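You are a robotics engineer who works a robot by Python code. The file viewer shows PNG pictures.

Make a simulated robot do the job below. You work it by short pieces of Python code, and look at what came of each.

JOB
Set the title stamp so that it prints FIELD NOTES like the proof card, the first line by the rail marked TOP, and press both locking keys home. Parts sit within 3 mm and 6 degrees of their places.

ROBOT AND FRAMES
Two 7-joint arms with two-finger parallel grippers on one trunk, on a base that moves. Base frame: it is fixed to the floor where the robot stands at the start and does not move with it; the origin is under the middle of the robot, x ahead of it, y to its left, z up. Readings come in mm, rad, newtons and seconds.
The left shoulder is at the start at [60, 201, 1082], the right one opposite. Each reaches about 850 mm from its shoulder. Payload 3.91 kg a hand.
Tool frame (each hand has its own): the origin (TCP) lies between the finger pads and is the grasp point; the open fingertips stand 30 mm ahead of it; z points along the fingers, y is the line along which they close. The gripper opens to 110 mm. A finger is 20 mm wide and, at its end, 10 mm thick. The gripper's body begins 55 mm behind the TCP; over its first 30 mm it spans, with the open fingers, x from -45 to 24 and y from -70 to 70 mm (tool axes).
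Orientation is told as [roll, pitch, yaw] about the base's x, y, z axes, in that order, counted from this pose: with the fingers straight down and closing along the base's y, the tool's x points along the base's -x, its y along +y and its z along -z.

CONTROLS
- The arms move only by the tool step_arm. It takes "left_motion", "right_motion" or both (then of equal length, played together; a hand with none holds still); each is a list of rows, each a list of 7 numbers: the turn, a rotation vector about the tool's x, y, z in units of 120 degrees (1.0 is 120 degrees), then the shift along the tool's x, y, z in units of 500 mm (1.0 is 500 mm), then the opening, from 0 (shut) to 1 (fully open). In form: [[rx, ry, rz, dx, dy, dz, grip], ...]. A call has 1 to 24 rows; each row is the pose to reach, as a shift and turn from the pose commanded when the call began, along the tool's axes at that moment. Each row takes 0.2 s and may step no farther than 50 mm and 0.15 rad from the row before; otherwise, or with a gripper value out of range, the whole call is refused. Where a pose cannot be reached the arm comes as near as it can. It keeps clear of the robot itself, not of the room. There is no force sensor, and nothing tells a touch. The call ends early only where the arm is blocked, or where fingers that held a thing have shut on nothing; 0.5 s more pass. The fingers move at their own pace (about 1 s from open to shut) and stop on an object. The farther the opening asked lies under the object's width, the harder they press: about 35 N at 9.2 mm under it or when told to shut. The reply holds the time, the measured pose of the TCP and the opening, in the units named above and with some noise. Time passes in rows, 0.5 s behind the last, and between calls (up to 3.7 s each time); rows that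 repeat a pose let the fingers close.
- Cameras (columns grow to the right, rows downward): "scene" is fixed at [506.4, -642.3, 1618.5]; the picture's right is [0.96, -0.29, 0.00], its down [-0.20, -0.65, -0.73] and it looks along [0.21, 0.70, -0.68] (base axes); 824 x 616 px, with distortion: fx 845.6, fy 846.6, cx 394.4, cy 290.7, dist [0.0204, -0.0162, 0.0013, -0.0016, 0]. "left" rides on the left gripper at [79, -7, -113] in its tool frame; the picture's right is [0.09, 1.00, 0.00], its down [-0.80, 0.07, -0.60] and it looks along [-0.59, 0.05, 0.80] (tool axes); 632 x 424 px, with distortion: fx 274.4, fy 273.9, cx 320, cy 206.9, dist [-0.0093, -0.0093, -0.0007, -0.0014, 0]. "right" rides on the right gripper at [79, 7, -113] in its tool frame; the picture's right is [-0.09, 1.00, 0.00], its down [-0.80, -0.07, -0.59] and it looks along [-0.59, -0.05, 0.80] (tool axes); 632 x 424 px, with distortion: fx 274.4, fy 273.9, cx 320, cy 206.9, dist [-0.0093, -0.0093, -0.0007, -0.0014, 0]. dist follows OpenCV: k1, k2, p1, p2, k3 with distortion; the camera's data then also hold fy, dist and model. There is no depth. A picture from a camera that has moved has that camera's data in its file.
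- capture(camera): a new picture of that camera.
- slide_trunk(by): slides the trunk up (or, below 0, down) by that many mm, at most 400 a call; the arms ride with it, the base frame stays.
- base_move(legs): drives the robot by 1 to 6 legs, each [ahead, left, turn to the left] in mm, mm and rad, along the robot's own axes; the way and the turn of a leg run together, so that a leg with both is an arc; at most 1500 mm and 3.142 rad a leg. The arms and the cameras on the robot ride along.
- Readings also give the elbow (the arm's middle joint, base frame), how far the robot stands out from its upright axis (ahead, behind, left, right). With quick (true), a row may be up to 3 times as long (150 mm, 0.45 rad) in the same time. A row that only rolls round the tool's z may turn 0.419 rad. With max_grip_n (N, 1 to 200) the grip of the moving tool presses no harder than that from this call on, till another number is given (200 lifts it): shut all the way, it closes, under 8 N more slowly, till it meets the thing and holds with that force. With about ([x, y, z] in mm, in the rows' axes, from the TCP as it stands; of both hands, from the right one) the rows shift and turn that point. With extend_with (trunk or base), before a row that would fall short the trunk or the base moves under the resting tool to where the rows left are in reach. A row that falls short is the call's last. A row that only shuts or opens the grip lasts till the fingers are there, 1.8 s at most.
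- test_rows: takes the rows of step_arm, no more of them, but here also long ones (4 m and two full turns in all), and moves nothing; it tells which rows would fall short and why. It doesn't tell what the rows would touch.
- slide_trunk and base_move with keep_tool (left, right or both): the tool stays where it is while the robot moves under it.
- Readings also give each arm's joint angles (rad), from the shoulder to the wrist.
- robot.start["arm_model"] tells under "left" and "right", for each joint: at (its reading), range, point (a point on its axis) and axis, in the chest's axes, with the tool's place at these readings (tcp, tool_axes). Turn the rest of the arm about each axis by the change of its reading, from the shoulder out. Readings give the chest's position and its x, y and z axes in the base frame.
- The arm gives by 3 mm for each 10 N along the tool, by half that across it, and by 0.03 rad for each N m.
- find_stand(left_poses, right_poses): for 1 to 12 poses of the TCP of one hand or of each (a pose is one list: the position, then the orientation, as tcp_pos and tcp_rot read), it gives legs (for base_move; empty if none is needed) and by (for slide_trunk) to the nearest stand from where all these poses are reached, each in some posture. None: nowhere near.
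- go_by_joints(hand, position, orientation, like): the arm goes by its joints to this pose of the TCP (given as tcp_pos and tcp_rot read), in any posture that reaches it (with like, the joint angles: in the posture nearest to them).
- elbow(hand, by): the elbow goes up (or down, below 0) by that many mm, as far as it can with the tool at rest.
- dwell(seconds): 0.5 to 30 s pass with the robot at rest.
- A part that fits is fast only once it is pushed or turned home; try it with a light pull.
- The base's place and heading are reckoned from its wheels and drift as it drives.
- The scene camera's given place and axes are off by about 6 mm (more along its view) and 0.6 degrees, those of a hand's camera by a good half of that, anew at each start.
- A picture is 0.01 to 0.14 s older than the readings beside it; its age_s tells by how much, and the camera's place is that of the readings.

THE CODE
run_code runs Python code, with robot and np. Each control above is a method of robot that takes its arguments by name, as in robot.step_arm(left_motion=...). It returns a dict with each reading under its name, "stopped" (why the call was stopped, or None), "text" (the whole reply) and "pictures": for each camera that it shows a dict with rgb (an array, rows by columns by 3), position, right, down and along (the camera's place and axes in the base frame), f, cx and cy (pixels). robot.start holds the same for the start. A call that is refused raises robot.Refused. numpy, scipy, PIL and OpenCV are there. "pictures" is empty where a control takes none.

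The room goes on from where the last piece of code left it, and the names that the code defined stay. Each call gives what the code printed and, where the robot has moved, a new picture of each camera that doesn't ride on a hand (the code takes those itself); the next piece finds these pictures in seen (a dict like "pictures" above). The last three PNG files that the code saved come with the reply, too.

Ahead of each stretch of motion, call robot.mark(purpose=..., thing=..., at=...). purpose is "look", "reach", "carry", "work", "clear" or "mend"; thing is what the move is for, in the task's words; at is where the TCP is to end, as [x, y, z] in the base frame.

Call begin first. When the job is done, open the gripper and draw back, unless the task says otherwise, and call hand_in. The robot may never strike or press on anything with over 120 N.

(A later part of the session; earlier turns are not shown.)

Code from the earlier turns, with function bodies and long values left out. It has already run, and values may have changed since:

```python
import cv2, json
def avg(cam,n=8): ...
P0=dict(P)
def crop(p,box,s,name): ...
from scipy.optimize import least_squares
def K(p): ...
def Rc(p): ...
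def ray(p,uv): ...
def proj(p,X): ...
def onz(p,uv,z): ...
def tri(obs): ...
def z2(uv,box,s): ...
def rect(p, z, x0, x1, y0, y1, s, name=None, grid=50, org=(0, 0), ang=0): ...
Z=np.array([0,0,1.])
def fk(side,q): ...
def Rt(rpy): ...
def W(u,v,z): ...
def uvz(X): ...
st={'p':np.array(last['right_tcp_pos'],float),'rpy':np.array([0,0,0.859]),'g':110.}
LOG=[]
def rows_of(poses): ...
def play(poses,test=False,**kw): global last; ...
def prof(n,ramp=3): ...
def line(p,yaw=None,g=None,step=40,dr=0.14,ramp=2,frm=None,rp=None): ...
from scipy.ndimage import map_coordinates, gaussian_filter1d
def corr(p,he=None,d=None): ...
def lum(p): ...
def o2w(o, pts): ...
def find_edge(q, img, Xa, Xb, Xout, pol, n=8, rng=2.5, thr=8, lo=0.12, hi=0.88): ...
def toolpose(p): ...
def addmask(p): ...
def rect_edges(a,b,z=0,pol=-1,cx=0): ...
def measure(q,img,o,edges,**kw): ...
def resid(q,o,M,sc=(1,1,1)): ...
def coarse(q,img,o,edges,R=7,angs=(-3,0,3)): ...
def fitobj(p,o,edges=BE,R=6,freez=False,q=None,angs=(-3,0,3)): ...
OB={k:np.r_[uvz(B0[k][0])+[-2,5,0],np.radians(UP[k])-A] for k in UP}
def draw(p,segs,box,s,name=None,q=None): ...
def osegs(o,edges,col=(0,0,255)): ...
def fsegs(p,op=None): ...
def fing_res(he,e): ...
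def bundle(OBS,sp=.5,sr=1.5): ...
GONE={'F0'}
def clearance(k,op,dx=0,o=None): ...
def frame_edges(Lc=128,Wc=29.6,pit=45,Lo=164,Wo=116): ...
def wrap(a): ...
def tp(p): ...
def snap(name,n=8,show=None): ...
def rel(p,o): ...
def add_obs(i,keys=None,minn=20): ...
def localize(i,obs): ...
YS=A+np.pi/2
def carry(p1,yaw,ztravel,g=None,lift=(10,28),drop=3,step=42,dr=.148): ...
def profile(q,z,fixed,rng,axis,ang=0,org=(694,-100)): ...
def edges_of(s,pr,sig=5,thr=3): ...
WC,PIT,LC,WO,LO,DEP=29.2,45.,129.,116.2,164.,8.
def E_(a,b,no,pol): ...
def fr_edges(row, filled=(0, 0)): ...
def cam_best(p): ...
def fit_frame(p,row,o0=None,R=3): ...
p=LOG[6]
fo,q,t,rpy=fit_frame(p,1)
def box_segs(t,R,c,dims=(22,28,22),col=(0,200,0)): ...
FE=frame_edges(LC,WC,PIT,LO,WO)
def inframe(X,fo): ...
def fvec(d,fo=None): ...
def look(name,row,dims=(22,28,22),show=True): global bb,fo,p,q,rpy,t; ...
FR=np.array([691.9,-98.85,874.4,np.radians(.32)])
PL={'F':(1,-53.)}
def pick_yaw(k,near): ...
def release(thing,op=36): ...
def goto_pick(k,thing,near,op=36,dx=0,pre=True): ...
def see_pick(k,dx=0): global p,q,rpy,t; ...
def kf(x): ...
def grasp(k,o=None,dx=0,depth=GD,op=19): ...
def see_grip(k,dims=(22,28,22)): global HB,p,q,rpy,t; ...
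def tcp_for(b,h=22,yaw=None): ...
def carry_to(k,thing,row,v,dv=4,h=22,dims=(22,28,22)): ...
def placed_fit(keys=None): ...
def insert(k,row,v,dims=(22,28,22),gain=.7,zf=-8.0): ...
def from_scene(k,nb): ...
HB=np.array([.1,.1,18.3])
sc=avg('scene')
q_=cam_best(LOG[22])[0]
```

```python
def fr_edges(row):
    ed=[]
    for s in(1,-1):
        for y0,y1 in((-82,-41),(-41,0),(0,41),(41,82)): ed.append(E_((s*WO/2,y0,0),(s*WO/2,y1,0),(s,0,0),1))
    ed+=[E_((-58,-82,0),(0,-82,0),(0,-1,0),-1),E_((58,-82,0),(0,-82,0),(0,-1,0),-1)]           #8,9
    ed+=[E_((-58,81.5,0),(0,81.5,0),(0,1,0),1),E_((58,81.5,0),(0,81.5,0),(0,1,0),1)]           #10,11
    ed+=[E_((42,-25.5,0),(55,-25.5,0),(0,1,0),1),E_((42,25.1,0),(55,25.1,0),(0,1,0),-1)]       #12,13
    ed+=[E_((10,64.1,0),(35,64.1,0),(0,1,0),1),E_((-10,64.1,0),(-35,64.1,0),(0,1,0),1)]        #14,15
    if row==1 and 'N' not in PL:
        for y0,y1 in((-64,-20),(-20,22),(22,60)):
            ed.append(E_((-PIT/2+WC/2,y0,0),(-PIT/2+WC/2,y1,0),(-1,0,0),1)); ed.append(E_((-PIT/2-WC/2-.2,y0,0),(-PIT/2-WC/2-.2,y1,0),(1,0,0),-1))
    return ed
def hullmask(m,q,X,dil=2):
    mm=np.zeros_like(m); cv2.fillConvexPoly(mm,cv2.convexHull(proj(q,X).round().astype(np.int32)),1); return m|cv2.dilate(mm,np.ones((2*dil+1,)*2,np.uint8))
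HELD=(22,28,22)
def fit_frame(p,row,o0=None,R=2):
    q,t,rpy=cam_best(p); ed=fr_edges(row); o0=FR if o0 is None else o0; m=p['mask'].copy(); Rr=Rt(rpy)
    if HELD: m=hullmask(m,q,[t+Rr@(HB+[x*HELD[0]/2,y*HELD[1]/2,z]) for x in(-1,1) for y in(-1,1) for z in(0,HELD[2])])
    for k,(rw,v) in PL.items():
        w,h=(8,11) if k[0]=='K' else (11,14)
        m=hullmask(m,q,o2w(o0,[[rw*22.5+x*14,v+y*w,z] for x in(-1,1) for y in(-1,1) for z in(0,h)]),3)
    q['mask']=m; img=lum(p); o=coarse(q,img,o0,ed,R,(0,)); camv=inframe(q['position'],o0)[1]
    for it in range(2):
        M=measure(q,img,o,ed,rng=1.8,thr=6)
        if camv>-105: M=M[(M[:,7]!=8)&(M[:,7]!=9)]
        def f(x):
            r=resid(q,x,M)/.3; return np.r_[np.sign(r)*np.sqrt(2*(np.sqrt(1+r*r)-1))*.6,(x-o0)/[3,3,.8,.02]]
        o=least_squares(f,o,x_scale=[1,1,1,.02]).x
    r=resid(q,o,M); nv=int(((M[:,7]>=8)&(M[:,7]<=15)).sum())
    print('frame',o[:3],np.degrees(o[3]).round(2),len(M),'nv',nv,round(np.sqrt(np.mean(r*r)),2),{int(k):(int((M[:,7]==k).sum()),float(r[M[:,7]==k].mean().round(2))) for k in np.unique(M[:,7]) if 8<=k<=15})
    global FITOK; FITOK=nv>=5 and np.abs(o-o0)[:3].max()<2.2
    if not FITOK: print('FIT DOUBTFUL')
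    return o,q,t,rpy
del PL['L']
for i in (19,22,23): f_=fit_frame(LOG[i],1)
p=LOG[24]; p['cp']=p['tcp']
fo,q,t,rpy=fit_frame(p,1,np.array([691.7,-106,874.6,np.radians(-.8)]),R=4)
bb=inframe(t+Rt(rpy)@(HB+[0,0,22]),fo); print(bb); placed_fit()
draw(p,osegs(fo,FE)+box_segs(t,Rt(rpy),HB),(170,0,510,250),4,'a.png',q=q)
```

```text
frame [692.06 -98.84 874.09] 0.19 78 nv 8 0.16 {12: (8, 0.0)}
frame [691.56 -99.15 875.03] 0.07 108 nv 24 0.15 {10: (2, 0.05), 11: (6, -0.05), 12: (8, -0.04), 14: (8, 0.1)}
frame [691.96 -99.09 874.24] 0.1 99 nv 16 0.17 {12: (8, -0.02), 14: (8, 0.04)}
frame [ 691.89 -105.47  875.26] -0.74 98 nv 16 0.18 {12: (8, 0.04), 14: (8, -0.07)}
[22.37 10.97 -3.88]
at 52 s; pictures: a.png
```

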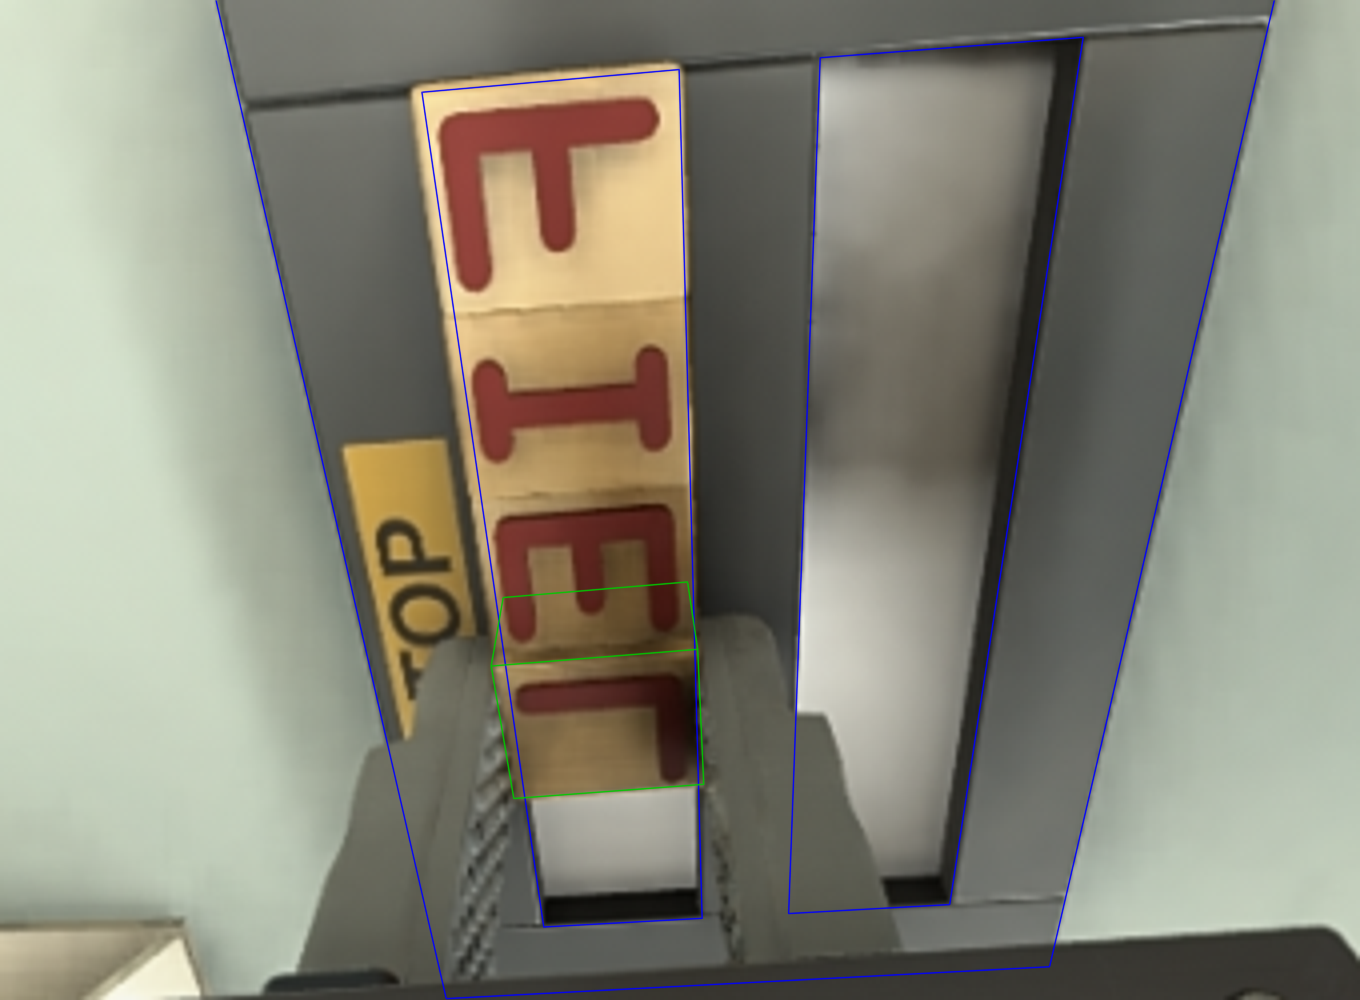

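```python
FR=np.array([691.8,-105.5,874.5,np.radians(-.74)])
PL.update({'F':(1,-53.7),'I':(1,-31.7),'E1':(1,-9.7)})
y=np.array([0,0,YS+FR[3]+.003]); a=tcp_for([22.4,13.2,-6]); b=tcp_for([22.4,13.2,-7.9])
print(uvz(st['p']),uvz(a),uvz(b))
robot.mark(purpose='mend',thing='letter L',at=b.round(0).tolist())
ps=line(a,y[2],step=4.5,ramp=1)+[(b,y,19)]
play(ps); look('seatL2',1); placed_fit()
```

```text
[ 713.82 -103.82  908.1 ] [714.46 -93.4  909.74] [714.46 -93.4  907.84]
t 52.7 n 4 stopped None meas-cmd [ 1.21 -0.37  0.46] [-1.    5.   -2.18] open 27.0 q [0.044, 0.89, 0.298, 1.435, -0.696, 1.025, -0.473]
# 25 seatL2 tool uvz [715.92 -95.98 909.11] -cmd [ 1.46 -2.58  1.27] [ 0.5   6.29 -2.27] read-tool [-0.45  1.81 -0.81]
frame [ 691.96 -105.63  874.35] -0.78 96 nv 16 0.18 {12: (8, 0.01), 14: (8, -0.01)}
part bottom in frame [22.95 12.27 -7.3 ] yaw err 0.09 tilt [0.76 5.45]
at 53 s; pictures: scene, a.png
```

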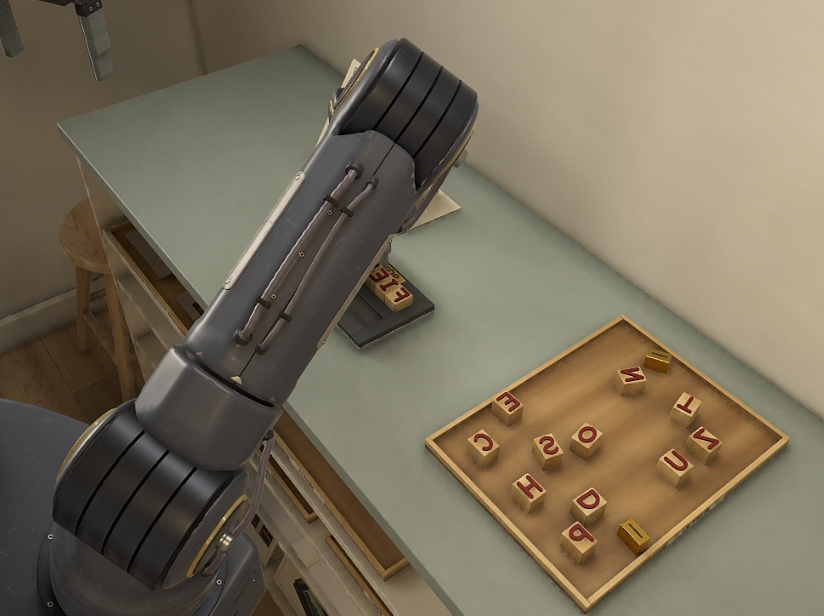

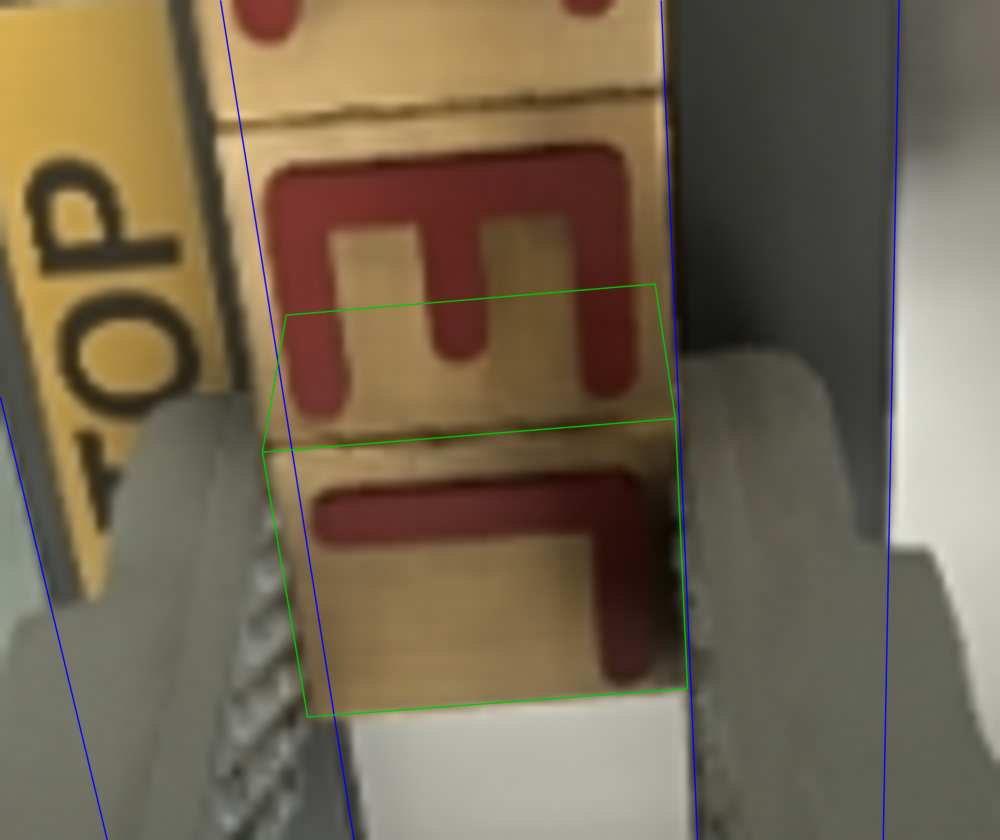

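```python
PL['L']=(1,12.6); FR=np.array([691.9,-105.6,874.5,np.radians(-.76)])
def placed_fit(keys=None):
    out={}; q2=dict(q); q2['mask']=p['mask']
    for k,(row,v) in PL.items():
        if k[0]=='K' or (keys and k not in keys): continue
        o0=np.r_[uvz(o2w(fo,[row*22.5,v,14])[0]),fo[3]]
        o,M,e=fitobj(p,o0,R=0,q=q2)
        if len(M)>=18: out[k]=inframe(W(*o[:3]),fo); print('  ',k,out[k],np.degrees(o[3]-fo[3]).round(1),len(M),round(e,2))
    return out
placed_fit()
for op,dx in((34,-2),(34,-3),(33,-2),(33,-3),(34,-4)): print(op,dx,clearance('D',op,dx))
play(release('letter L',34))
o=OB['D']; g=o2w(o,[0,-3,0])[0]; g[2]+=40
robot.mark(purpose='reach',thing='letter D',at=(g-20*Z).round(0).tolist())
ps=carry(g,pick_yaw('D',np.radians(-74)),945,34,lift=(18,)); print(len(ps)); play(ps); o=see_pick('D')
```

```text
F [ 22.4  -54.24  14.  ] -0.1 32 0.16
   I [ 22.6 -31.6  14. ] -0.2 32 0.68
   E1 [22.75 -9.33 14.  ] -0.3 24 0.56
34 -2 {(1, 'P'): np.float64(1.1)}
34 -3 {(1, 'P'): np.float64(2.1)}
33 -2 {(1, 'P'): np.float64(1.1)}
33 -3 {(1, 'P'): np.float64(2.1)}
34 -4 {(1, 'P'): np.float64(3.1)}
t 53.4 n 1 stopped None meas-cmd [ 0.81 -1.77  0.16] [ 1.    5.   -2.18] open 34.0 q [0.044, 0.892, 0.298, 1.435, -0.696, 1.025, -0.473]
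24
t 58.7 n 24 stopped None meas-cmd [ 0.48 -1.09  0.43] [-6.    3.   -1.69] open 34.0 q [0.422, 0.356, -0.436, 1.833, -0.129, 0.735, 1.381]
# 26 preD tool uvz [ 690.31 -509.28  926.05] -cmd [-0.13  0.21  0.97] [-6.47  5.24 -3.6 ] read-tool [ 0.2  -1.4  -0.55]
used ['O', 'S', 'Z', 'U', 'H'] vis-cmd [ 0.25 -0.82 -0.8 ] target shift [-0.07 -0.03  0.   -0.84] 32 0.3 in tool [-2.44 -0.09 39.19]
at 59 s; pictures: scene, a.png
```

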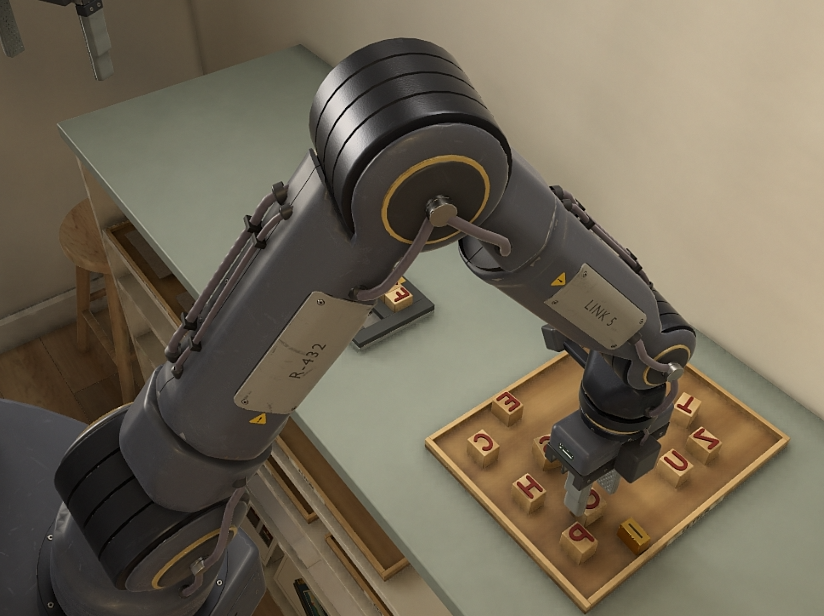

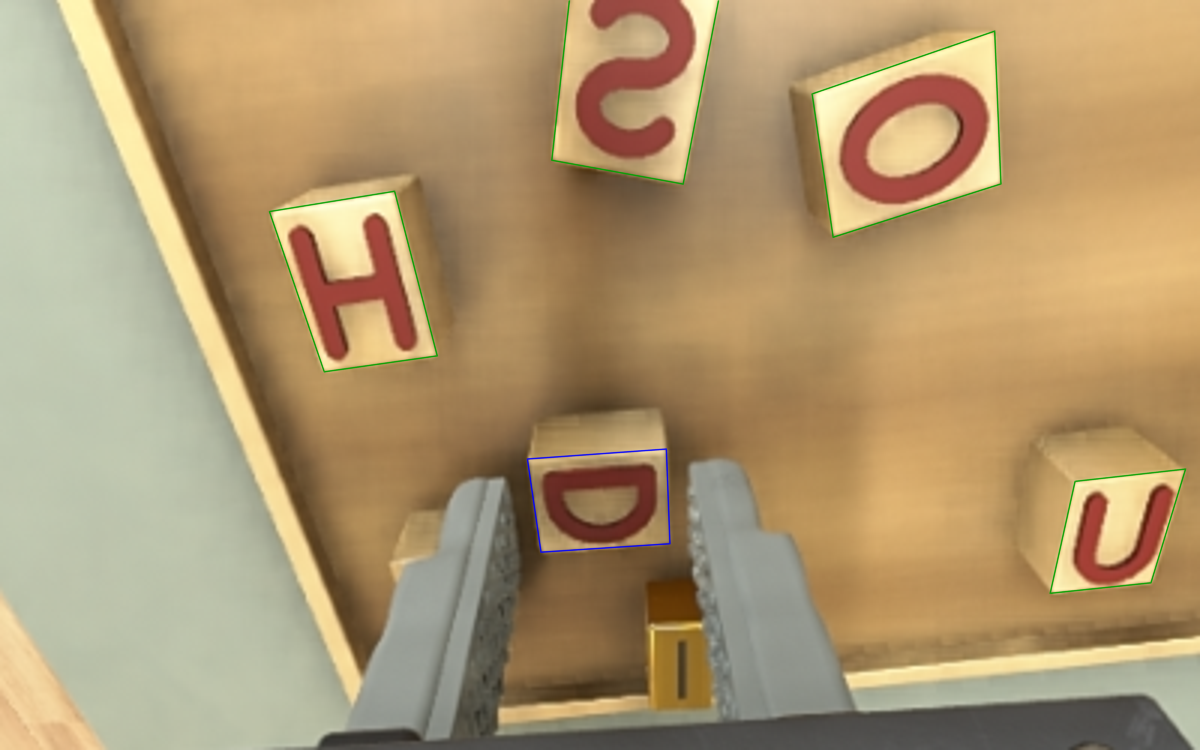

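```python
kk=onz(q,z2([(682,641),(682,698)],(120,0),3),OB['K2'][2]); print([uvz(x) for x in kk])
c=uvz(kk.mean(0)); d=uvz(kk[0]-kk[1]); OB['K2']=np.r_[c,np.arctan2(d[1],d[0])]; print(OB['K2'])
grasp('D',dx=-2.4,depth=10.3); see_grip('D')
```

```text
[array([ 704.59, -553.29,  882.21]), array([ 703.31, -571.4 ,  882.21])]
[ 703.95 -562.35  882.21    1.5 ]
t 60.5 n 5 stopped None meas-cmd [-1.   -1.03  0.45] [ 0.   -2.   -4.18] open 27.0 q [0.44, 0.4, -0.435, 1.85, -0.115, 0.667, 1.37]
# 27 gripD tool uvz [ 690.44 -509.15  904.68] -cmd [ 0.17  0.45 -0.57] [ 2.06  0.12 -5.13] read-tool [-1.46 -1.08  1.02]
['O', 'S', 'Z', 'U', 'H'] expected in tool [-2.68  1.34 18.36]
at 61 s; pictures: scene, a.png
```

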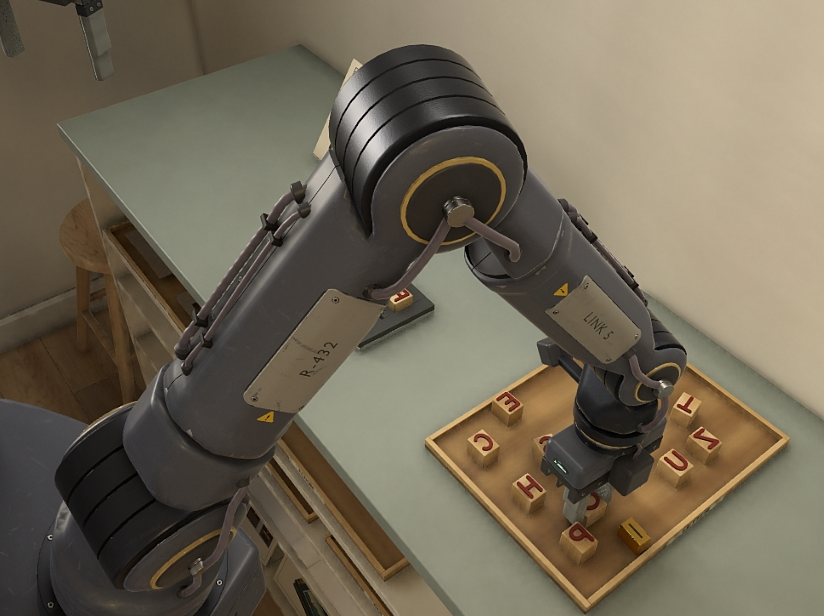

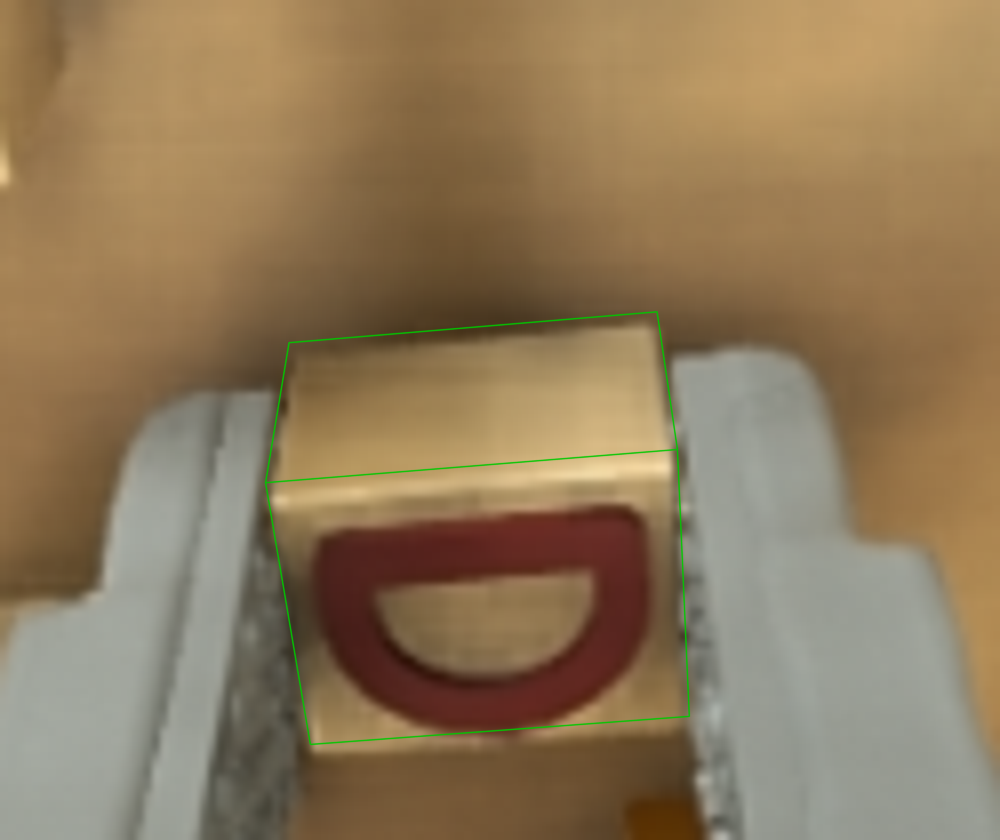

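```python
HB=np.array([-3.5,.1,18.4])
def carry_to(k,thing,row,v,dv=4,h=22,dims=(22,28,22)):
    robot.mark(purpose='carry',thing=thing,at=tcp_for([row*22.5,v,-8],h).round(0).tolist())
    y=YS+FR[3]+.003; u=row*22.5-.4
    ps=carry(tcp_for([u,v+dv,23],h),y,952)
    dn=line(tcp_for([u,v+dv,3.2],h),frm=ps[-1],step=10,ramp=1)
    if len(ps)+len(dn)>24:
        if len(ps)>24: ps=carry(tcp_for([u,v+dv,23],h),y,952,lift=(26,))
        play(ps); play(dn)
    else: play(ps+dn)
    GONE.add(k); look('mouth'+k,row,dims); placed_fit()
def insert(k,row,v,dims=(22,28,22),gain=.75,zf=-8.0):
    if not FITOK: return False
    p0=st['p'].copy(); r0=st['rpy'].copy(); g=st['g']; r0[2]-=.6*wrap(rpy[2]-YS-fo[3])
    e=row*22.5+.05-bb[0]; d=fvec([gain*e,0,0]); dz=-3-bb[2]
    assert abs(e)<2.5 and -8<dz<-3
    play([(p0+d+Z*dz*.2,r0,g),(p0+d+Z*dz*.6,r0,g),(p0+d+Z*dz,r0,g)])
    look('in'+k,row,dims)
    if bb[2]>-1.7 or not FITOK or not -6.5<v-bb[1]<1.5: print('STOP: check'); return False
    play(line(st['p']+fvec([.5*(row*22.5-bb[0]),v-bb[1],zf-bb[2]]),step=3.5,ramp=1))
    look('seat'+k,row,dims); placed_fit(); PL[k]=(row,bb[1]); return True
carry_to('D','letter D',1,35.8,dv=5)
```

```text
t 65.7 n 24 stopped None meas-cmd [-0.21  1.32  0.  ] [ 3.    1.   -0.83] open 27.0 q [-0.005, 0.897, 0.332, 1.34, -0.672, 1.126, -0.469]
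t 66.5 n 2 stopped None meas-cmd [ 0.19 -0.08  0.  ] [ 3.    2.   -2.83] open 27.0 q [0.002, 0.925, 0.316, 1.356, -0.686, 1.082, -0.459]
# 28 mouthD tool uvz [715.74 -69.33 917.66] -cmd [ 1.15 -0.73 -0.44] [ 3.48  4.15 -3.12] read-tool [-1.    0.59  0.44]
frame [ 691.12 -105.68  874.17] -0.76 103 nv 26 0.18 {10: (3, 0.05), 11: (5, -0.27), 12: (8, -0.04), 13: (8, 0.19), 15: (2, -0.14)}
part bottom in frame [23.01 40.57  3.43] yaw err 0.0 tilt [4.4  2.75]
   I [ 22.53 -31.69  14.  ] -0.1 24 0.2
   E1 [22.77 -9.09 14.  ] -0.0 32 0.52
   L [22.79 13.23 14.  ] -0.3 32 0.4
at 66 s; pictures: scene, a.png
```

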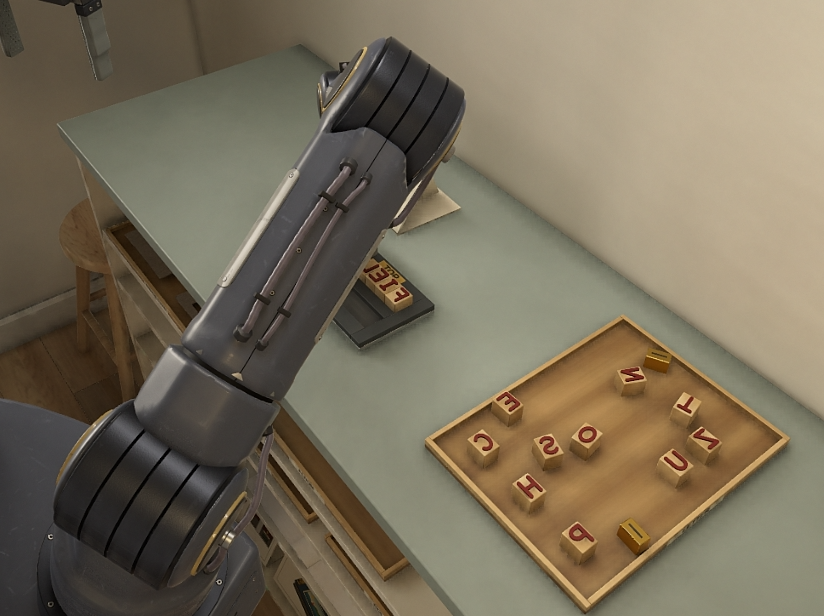

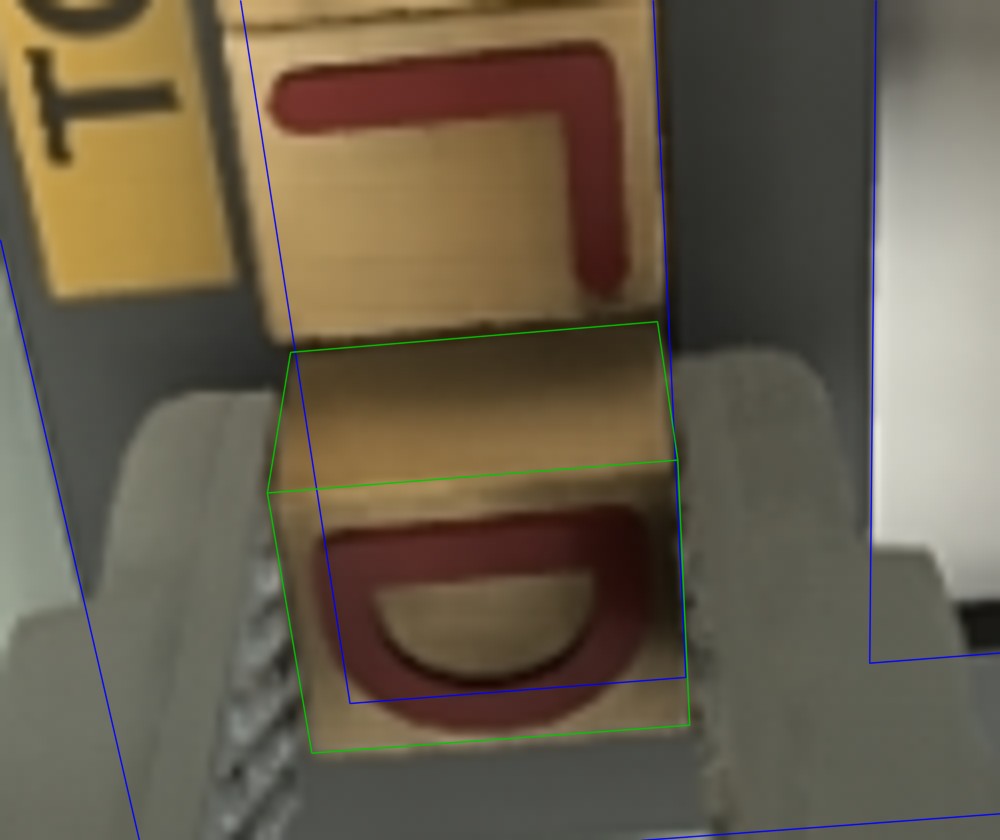

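```python
PL.update({'F':(1,-53.9),'I':(1,-31.6),'E1':(1,-9.2),'L':(1,13.2)})
ok=insert('D',1,35.8)
```

```text
t 67.4 n 3 stopped None meas-cmd [-0.68  1.03  0.53] [ 3.    1.   -2.83] open 27.0 q [0.003, 0.935, 0.311, 1.36, -0.691, 1.066, -0.456]
# 29 inD tool uvz [715.4  -69.06 912.96] -cmd [ 1.15 -0.47  1.3 ] [ 3.83  2.71 -2.8 ] read-tool [-1.43  1.67 -0.76]
frame [ 691.13 -105.29  874.93] -0.75 102 nv 26 0.17 {10: (3, 0.1), 11: (5, -0.2), 12: (8, 0.0), 13: (8, 0.11), 15: (2, -0.25)}
part bottom in frame [22.45 40.89 -3.17] yaw err -0.0 tilt [4.53 1.6 ]
t 69.1 n 3 stopped None meas-cmd [-0.51 -0.68  0.47] [ 3.   -1.   -0.83] open 27.0 q [0.016, 0.929, 0.307, 1.381, -0.693, 1.047, -0.459]
# 30 seatD tool uvz [715.48 -74.81 907.64] -cmd [ 1.27 -1.13  0.81] [ 4.66  0.34 -3.47] read-tool [-1.99  0.67 -0.34]
frame [ 690.98 -105.73  874.48] -0.77 104 nv 28 0.17 {10: (3, -0.01), 11: (5, -0.2), 12: (8, 0.01), 13: (3, 0.24), 14: (8, -0.0), 15: (1, -0.21)}
part bottom in frame [22.44 35.45 -7.67] yaw err 0.08 tilt [ 4.82 -0.53]
   I [ 22.45 -31.29  14.  ] -0.2 24 0.15
   E1 [22.69 -9.53 14.  ] -0.8 28 0.52
   L [22.83 12.49 14.  ] -0.6 23 0.46
at 69 s; pictures: scene, a.png
```

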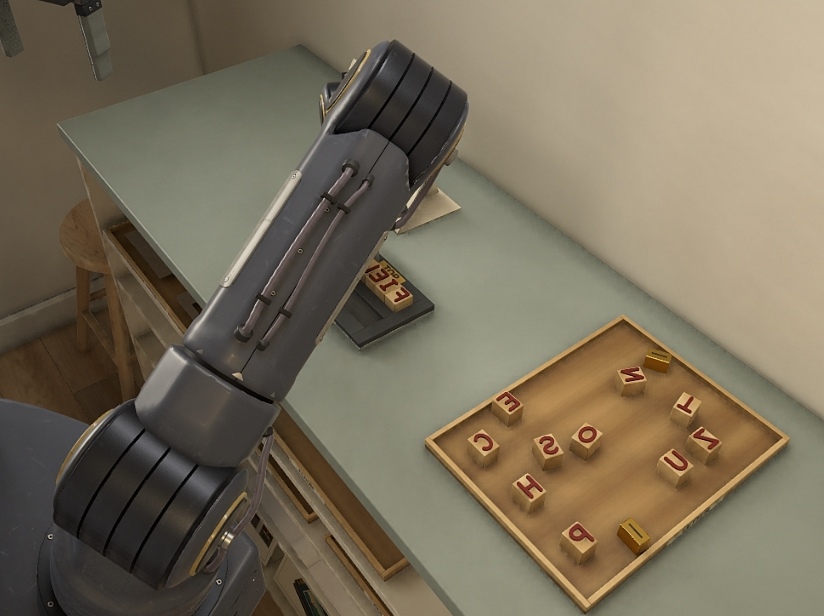

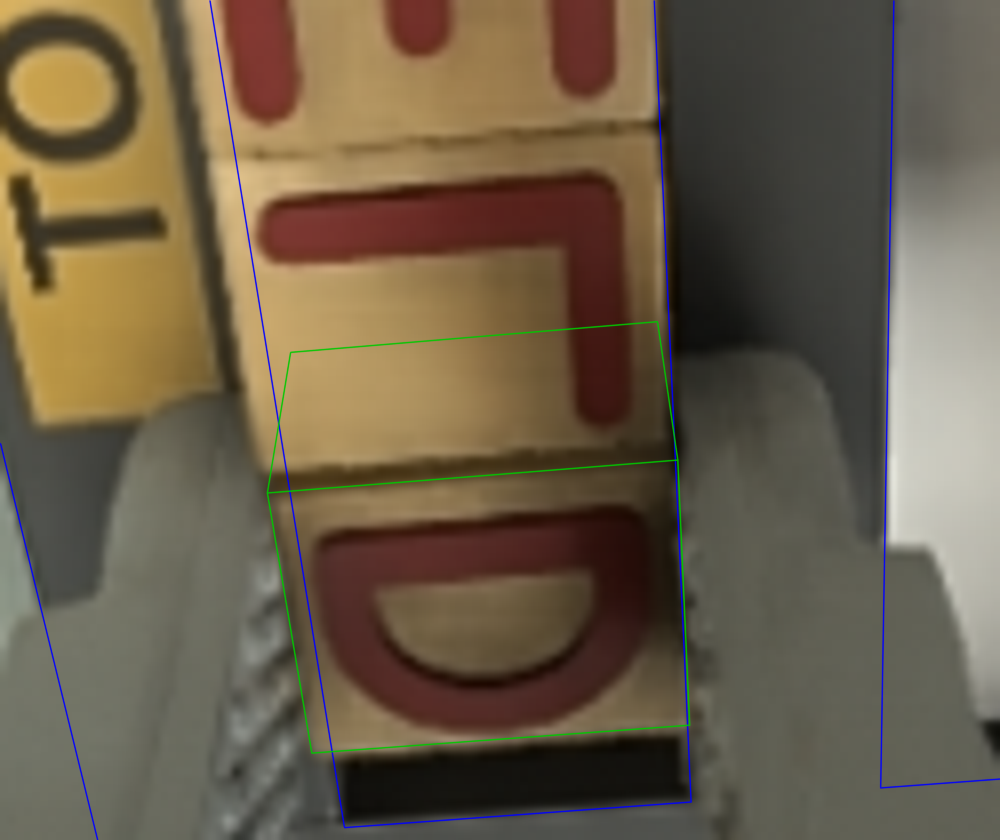

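```python
FR=np.array([691.3,-105.6,874.5,np.radians(-.76)]); PL.update({'E1':(1,-9.5),'L':(1,12.5)})
play(release('letter D')); goto_pick('N','letter N',np.radians(86),dx=1.5); o=see_pick('N')
```

```text
t 69.8 n 1 stopped None meas-cmd [-0.41 -1.08  0.07] [ 5.   -1.   -0.83] open 35.9 q [0.016, 0.93, 0.307, 1.379, -0.693, 1.047, -0.461]
t 73.4 n 13 stopped None meas-cmd [-1.19  1.63 -0.57] [-4.    0.    0.52] open 35.9 q [0.649, 0.728, 0.23, 1.21, -0.522, 1.098, -0.913]
# 31 preN tool uvz [ 851.69 -422.61  924.99] -cmd [-1.46  0.05 -0.08] [-0.41  0.13 -0.11] read-tool [ 0.9   1.89 -0.49]
used ['E2', 'T'] vis-cmd [ 0.22 -0.79 -0.97] target shift [-0.06 -0.08  0.    0.63] 28 0.38 in tool [ 0.96  0.64 39.02]
at 73 s; pictures: scene, a.png
```

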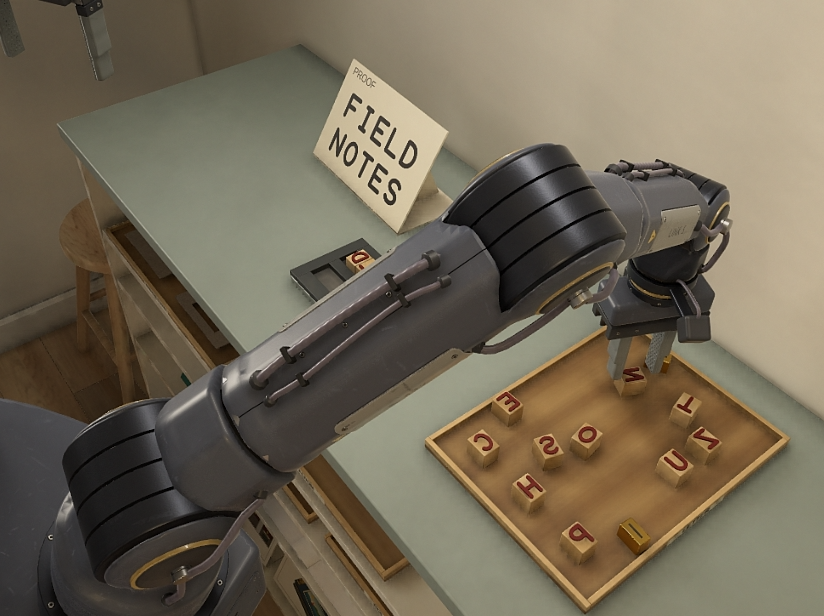

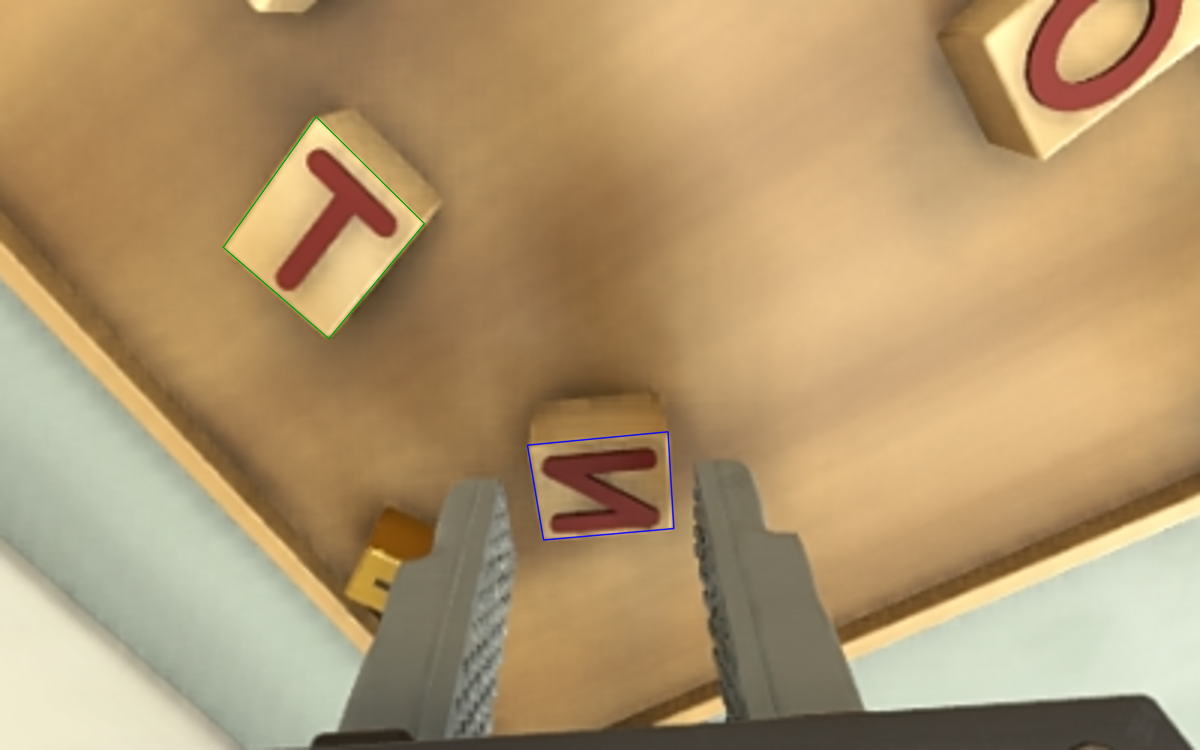

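```python
def glyph_x(p,hb):
    q,t,rpy=cam_best(p); R=Rt(rpy); xs=np.arange(-14,14,.05)+hb[0]; ys=np.arange(-13,13,.1)
    X,Y=np.meshgrid(xs,ys,indexing='ij'); uv=proj(q,t+np.c_[X.ravel(),Y.ravel(),np.full(X.size,hb[2]-.7)]@R.T)
    c=[map_coordinates(p['rgb'][...,j].astype(float),[uv[:,1],uv[:,0]],order=1).reshape(X.shape) for j in range(2)]
    m=c[1]/(c[0]+1)<.62; r=np.where(m.sum(1)>=8)[0]
    return (xs[r[0]]+xs[r[-1]])/2, xs[r[-1]]-xs[r[0]]
for i,hb in((5,(-.04,0,18.5)),(6,(-.04,0,18.5)),(11,(-1.6,0,18.78)),(16,(.1,0,18.3)),(21,(-.81,0,19.24)),(28,(-3.5,0,18.4))): print(hb[0],glyph_x(LOG[i],hb))
grasp('N',dx=.6,depth=10); see_grip('N'); print(glyph_x(p,HB))
```

```text
-0.04 (np.float64(-0.7649999999998105), np.float64(17.65000000000025))
-0.04 (np.float64(-0.4899999999998066), np.float64(17.300000000000246))
-1.6 (np.float64(-2.099999999999808), np.float64(11.900000000000169))
0.1 (np.float64(-0.5249999999998103), np.float64(17.55000000000025))
-0.81 (np.float64(-1.2849999999998083), np.float64(17.450000000000248))
-3.5 (np.float64(-4.0249999999998085), np.float64(17.65000000000025))
t 75.2 n 5 stopped None meas-cmd [-0.74  0.33  0.24] [-2.    0.   -0.27] open 26.8 q [0.658, 0.759, 0.222, 1.213, -0.527, 1.063, -0.913]
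# 32 gripN tool uvz [ 852.89 -423.99  906.33] -cmd [ 0.25 -0.97  0.68] [ 0.65  0.78 -1.27] read-tool [-0.83  1.54 -0.43]
['T', 'O'] expected in tool [-0.24  1.41 19.87]
(np.float64(-0.9376874260948487), np.float64(17.900000000000254))
at 75 s; pictures: scene, a.png
```

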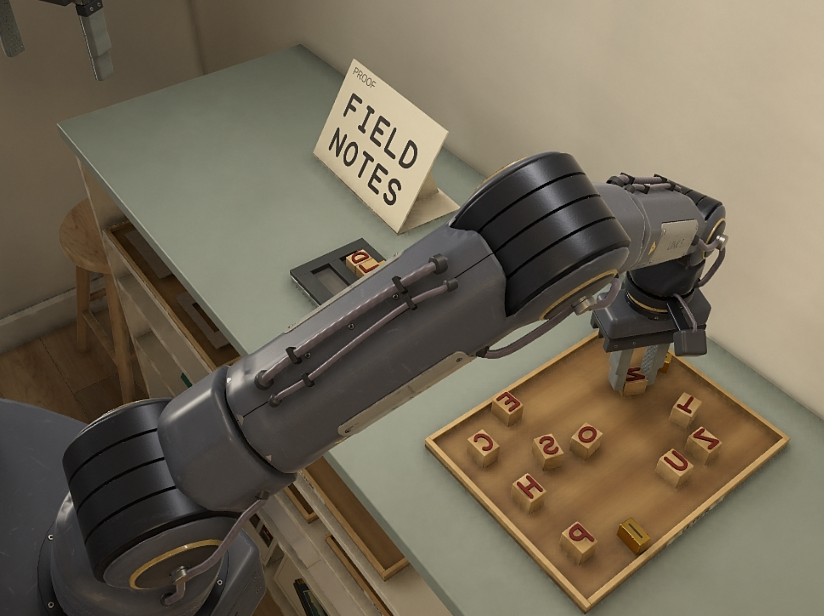

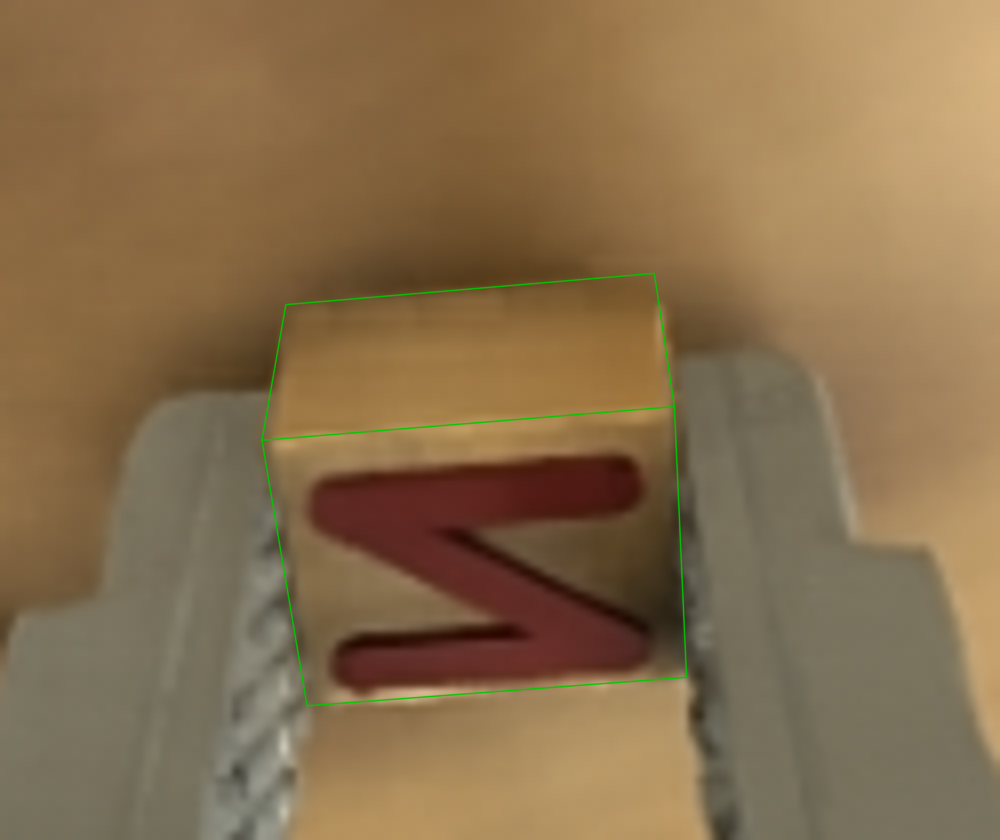

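```python
HB[2]=19.7; HB[0]=glyph_x(p,HB)[0]+.55; print(HB)
carry_to('N','letter N',-1,-53.3,dv=3)
draw(p,osegs(fo,FE)+box_segs(t,Rt(rpy),HB),(150,70,420,250),5,'b.png',q=q)
```

```text
[-0.26  0.1  19.7 ]
t 78.9 n 14 stopped None meas-cmd [-1.02  0.38  0.3 ] [ 4.    1.   -3.83] open 26.8 q [0.119, 0.695, 0.305, 1.747, -0.709, 0.909, -0.431]
# 33 mouthN tool uvz [ 668.57 -157.48  920.4 ] -cmd [ 0.74 -1.63  1.  ] [ 4.06  0.94 -4.79] read-tool [-1.57  2.34 -0.7 ]
frame [ 691.66 -106.28  874.47] -0.81 47 nv 21 0.19 {8: (7, -0.02), 9: (8, -0.13), 12: (6, -0.34)}
part bottom in frame [-23.67 -49.7    3.57] yaw err -0.01 tilt [5.25 0.98]
   F [ 22.54 -53.94  14.  ] -0.2 27 0.23
at 79 s; pictures: scene, a.png, b.png
```

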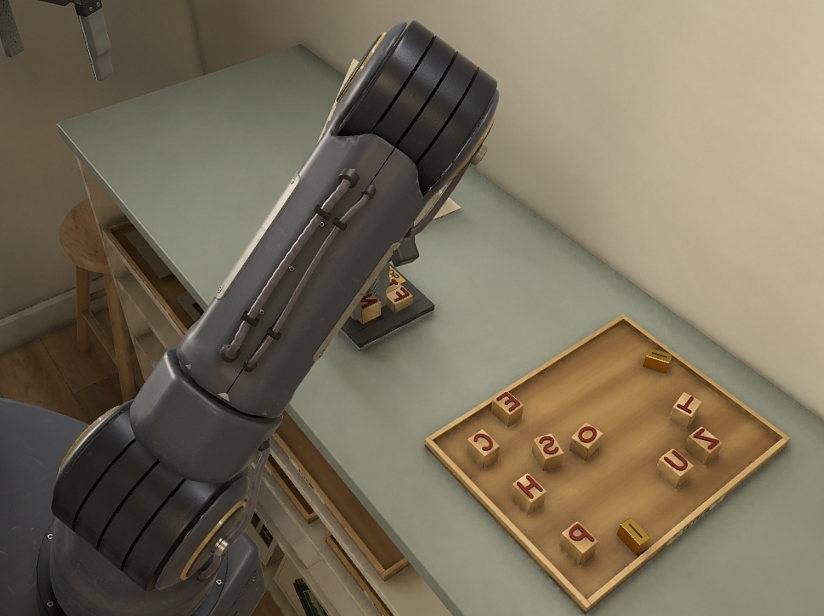

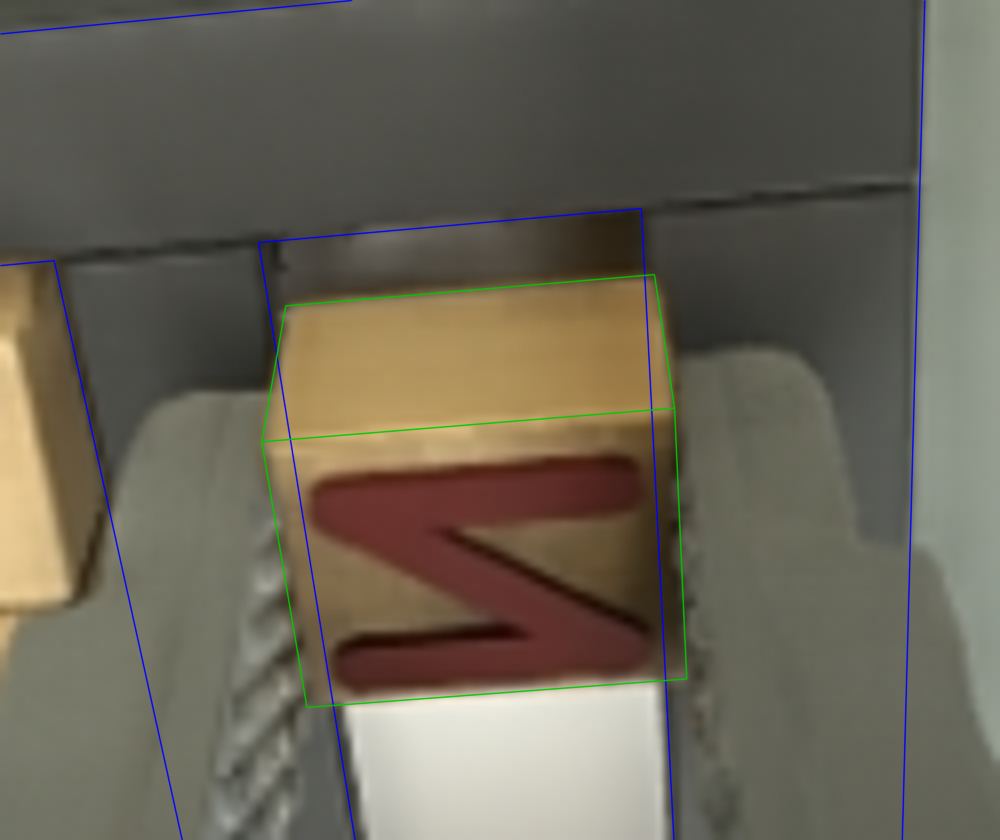

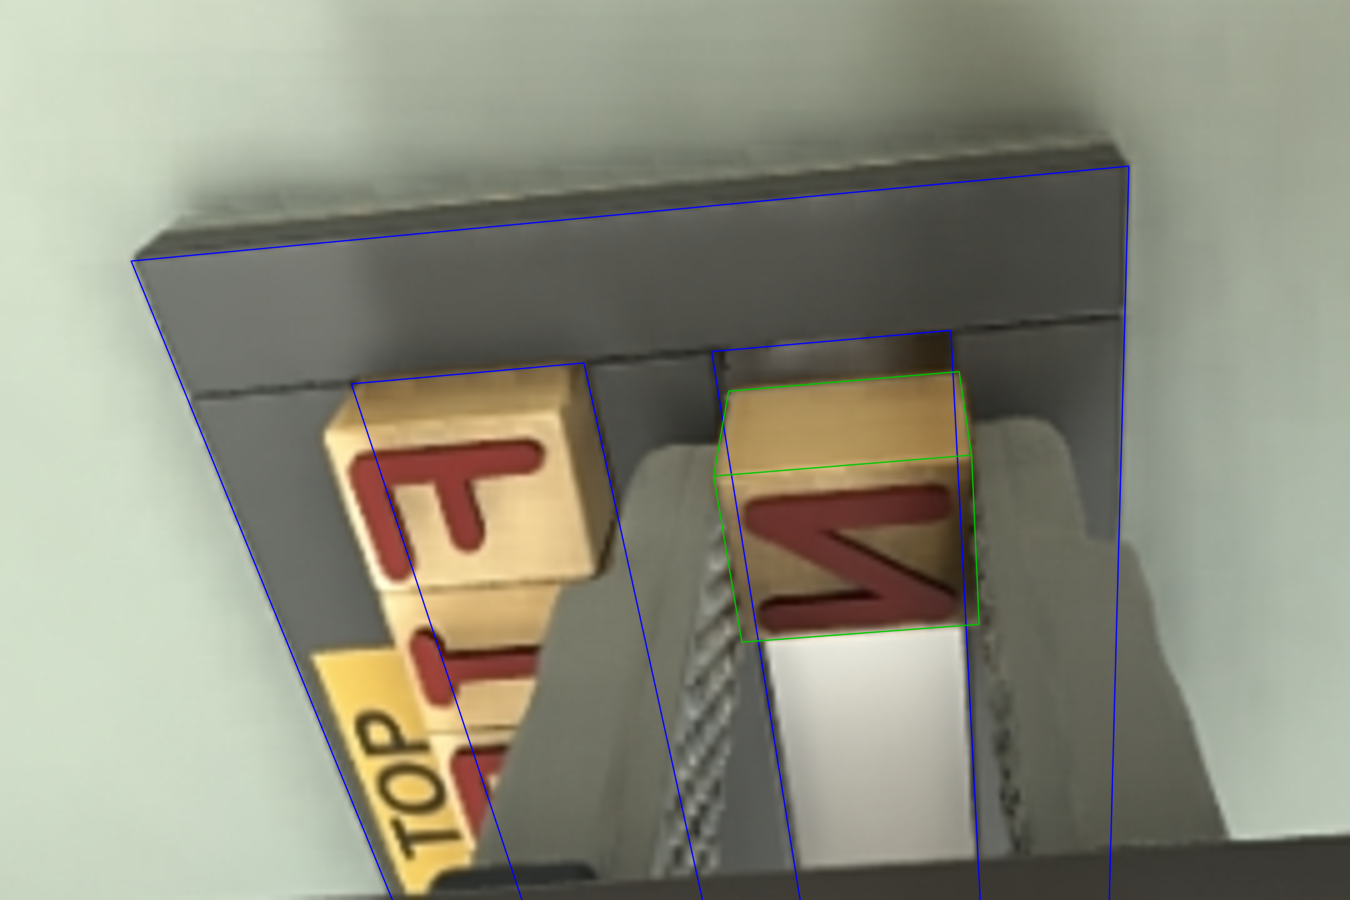

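```python
ok=insert('N',-1,-53.3,gain=.8)
```

```text
t 79.9 n 3 stopped None meas-cmd [-0.74 -0.45  0.97] [ 4.    2.   -3.97] open 26.8 q [0.122, 0.705, 0.298, 1.749, -0.717, 0.895, -0.431]
# 34 inN tool uvz [ 670.09 -157.22  913.44] -cmd [ 1.28 -1.35  0.61] [ 4.27  1.62 -2.66] read-tool [-2.13  1.19  0.36]
frame [ 691.25 -104.81  874.54] -0.76 45 nv 20 0.21 {8: (6, -0.06), 9: (8, -0.11), 12: (6, -0.39)}
part bottom in frame [-22.21 -51.5   -2.85] yaw err -0.02 tilt [5.33 1.87]
t 80.6 n 2 stopped None meas-cmd [ 0.09  0.39 -0.58] [ 4.    1.   -3.97] open 26.8 q [0.126, 0.714, 0.291, 1.756, -0.724, 0.878, -0.428]
# 35 seatN tool uvz [ 670.84 -161.05  907.48] -cmd [ 2.2  -3.39 -0.2 ] [ 5.13  1.06 -4.62] read-tool [-1.98  3.73 -0.38]
frame [ 692.05 -105.06  874.22] -0.87 43 nv 21 0.25 {8: (7, 0.01), 9: (8, -0.18), 12: (6, -0.46)}
part bottom in frame [-22.4  -53.25  -8.54] yaw err 0.05 tilt [5.63 1.02]
   F [ 22.56 -53.83  14.  ] 0.1 19 0.16
at 81 s; pictures: scene, a.png
```

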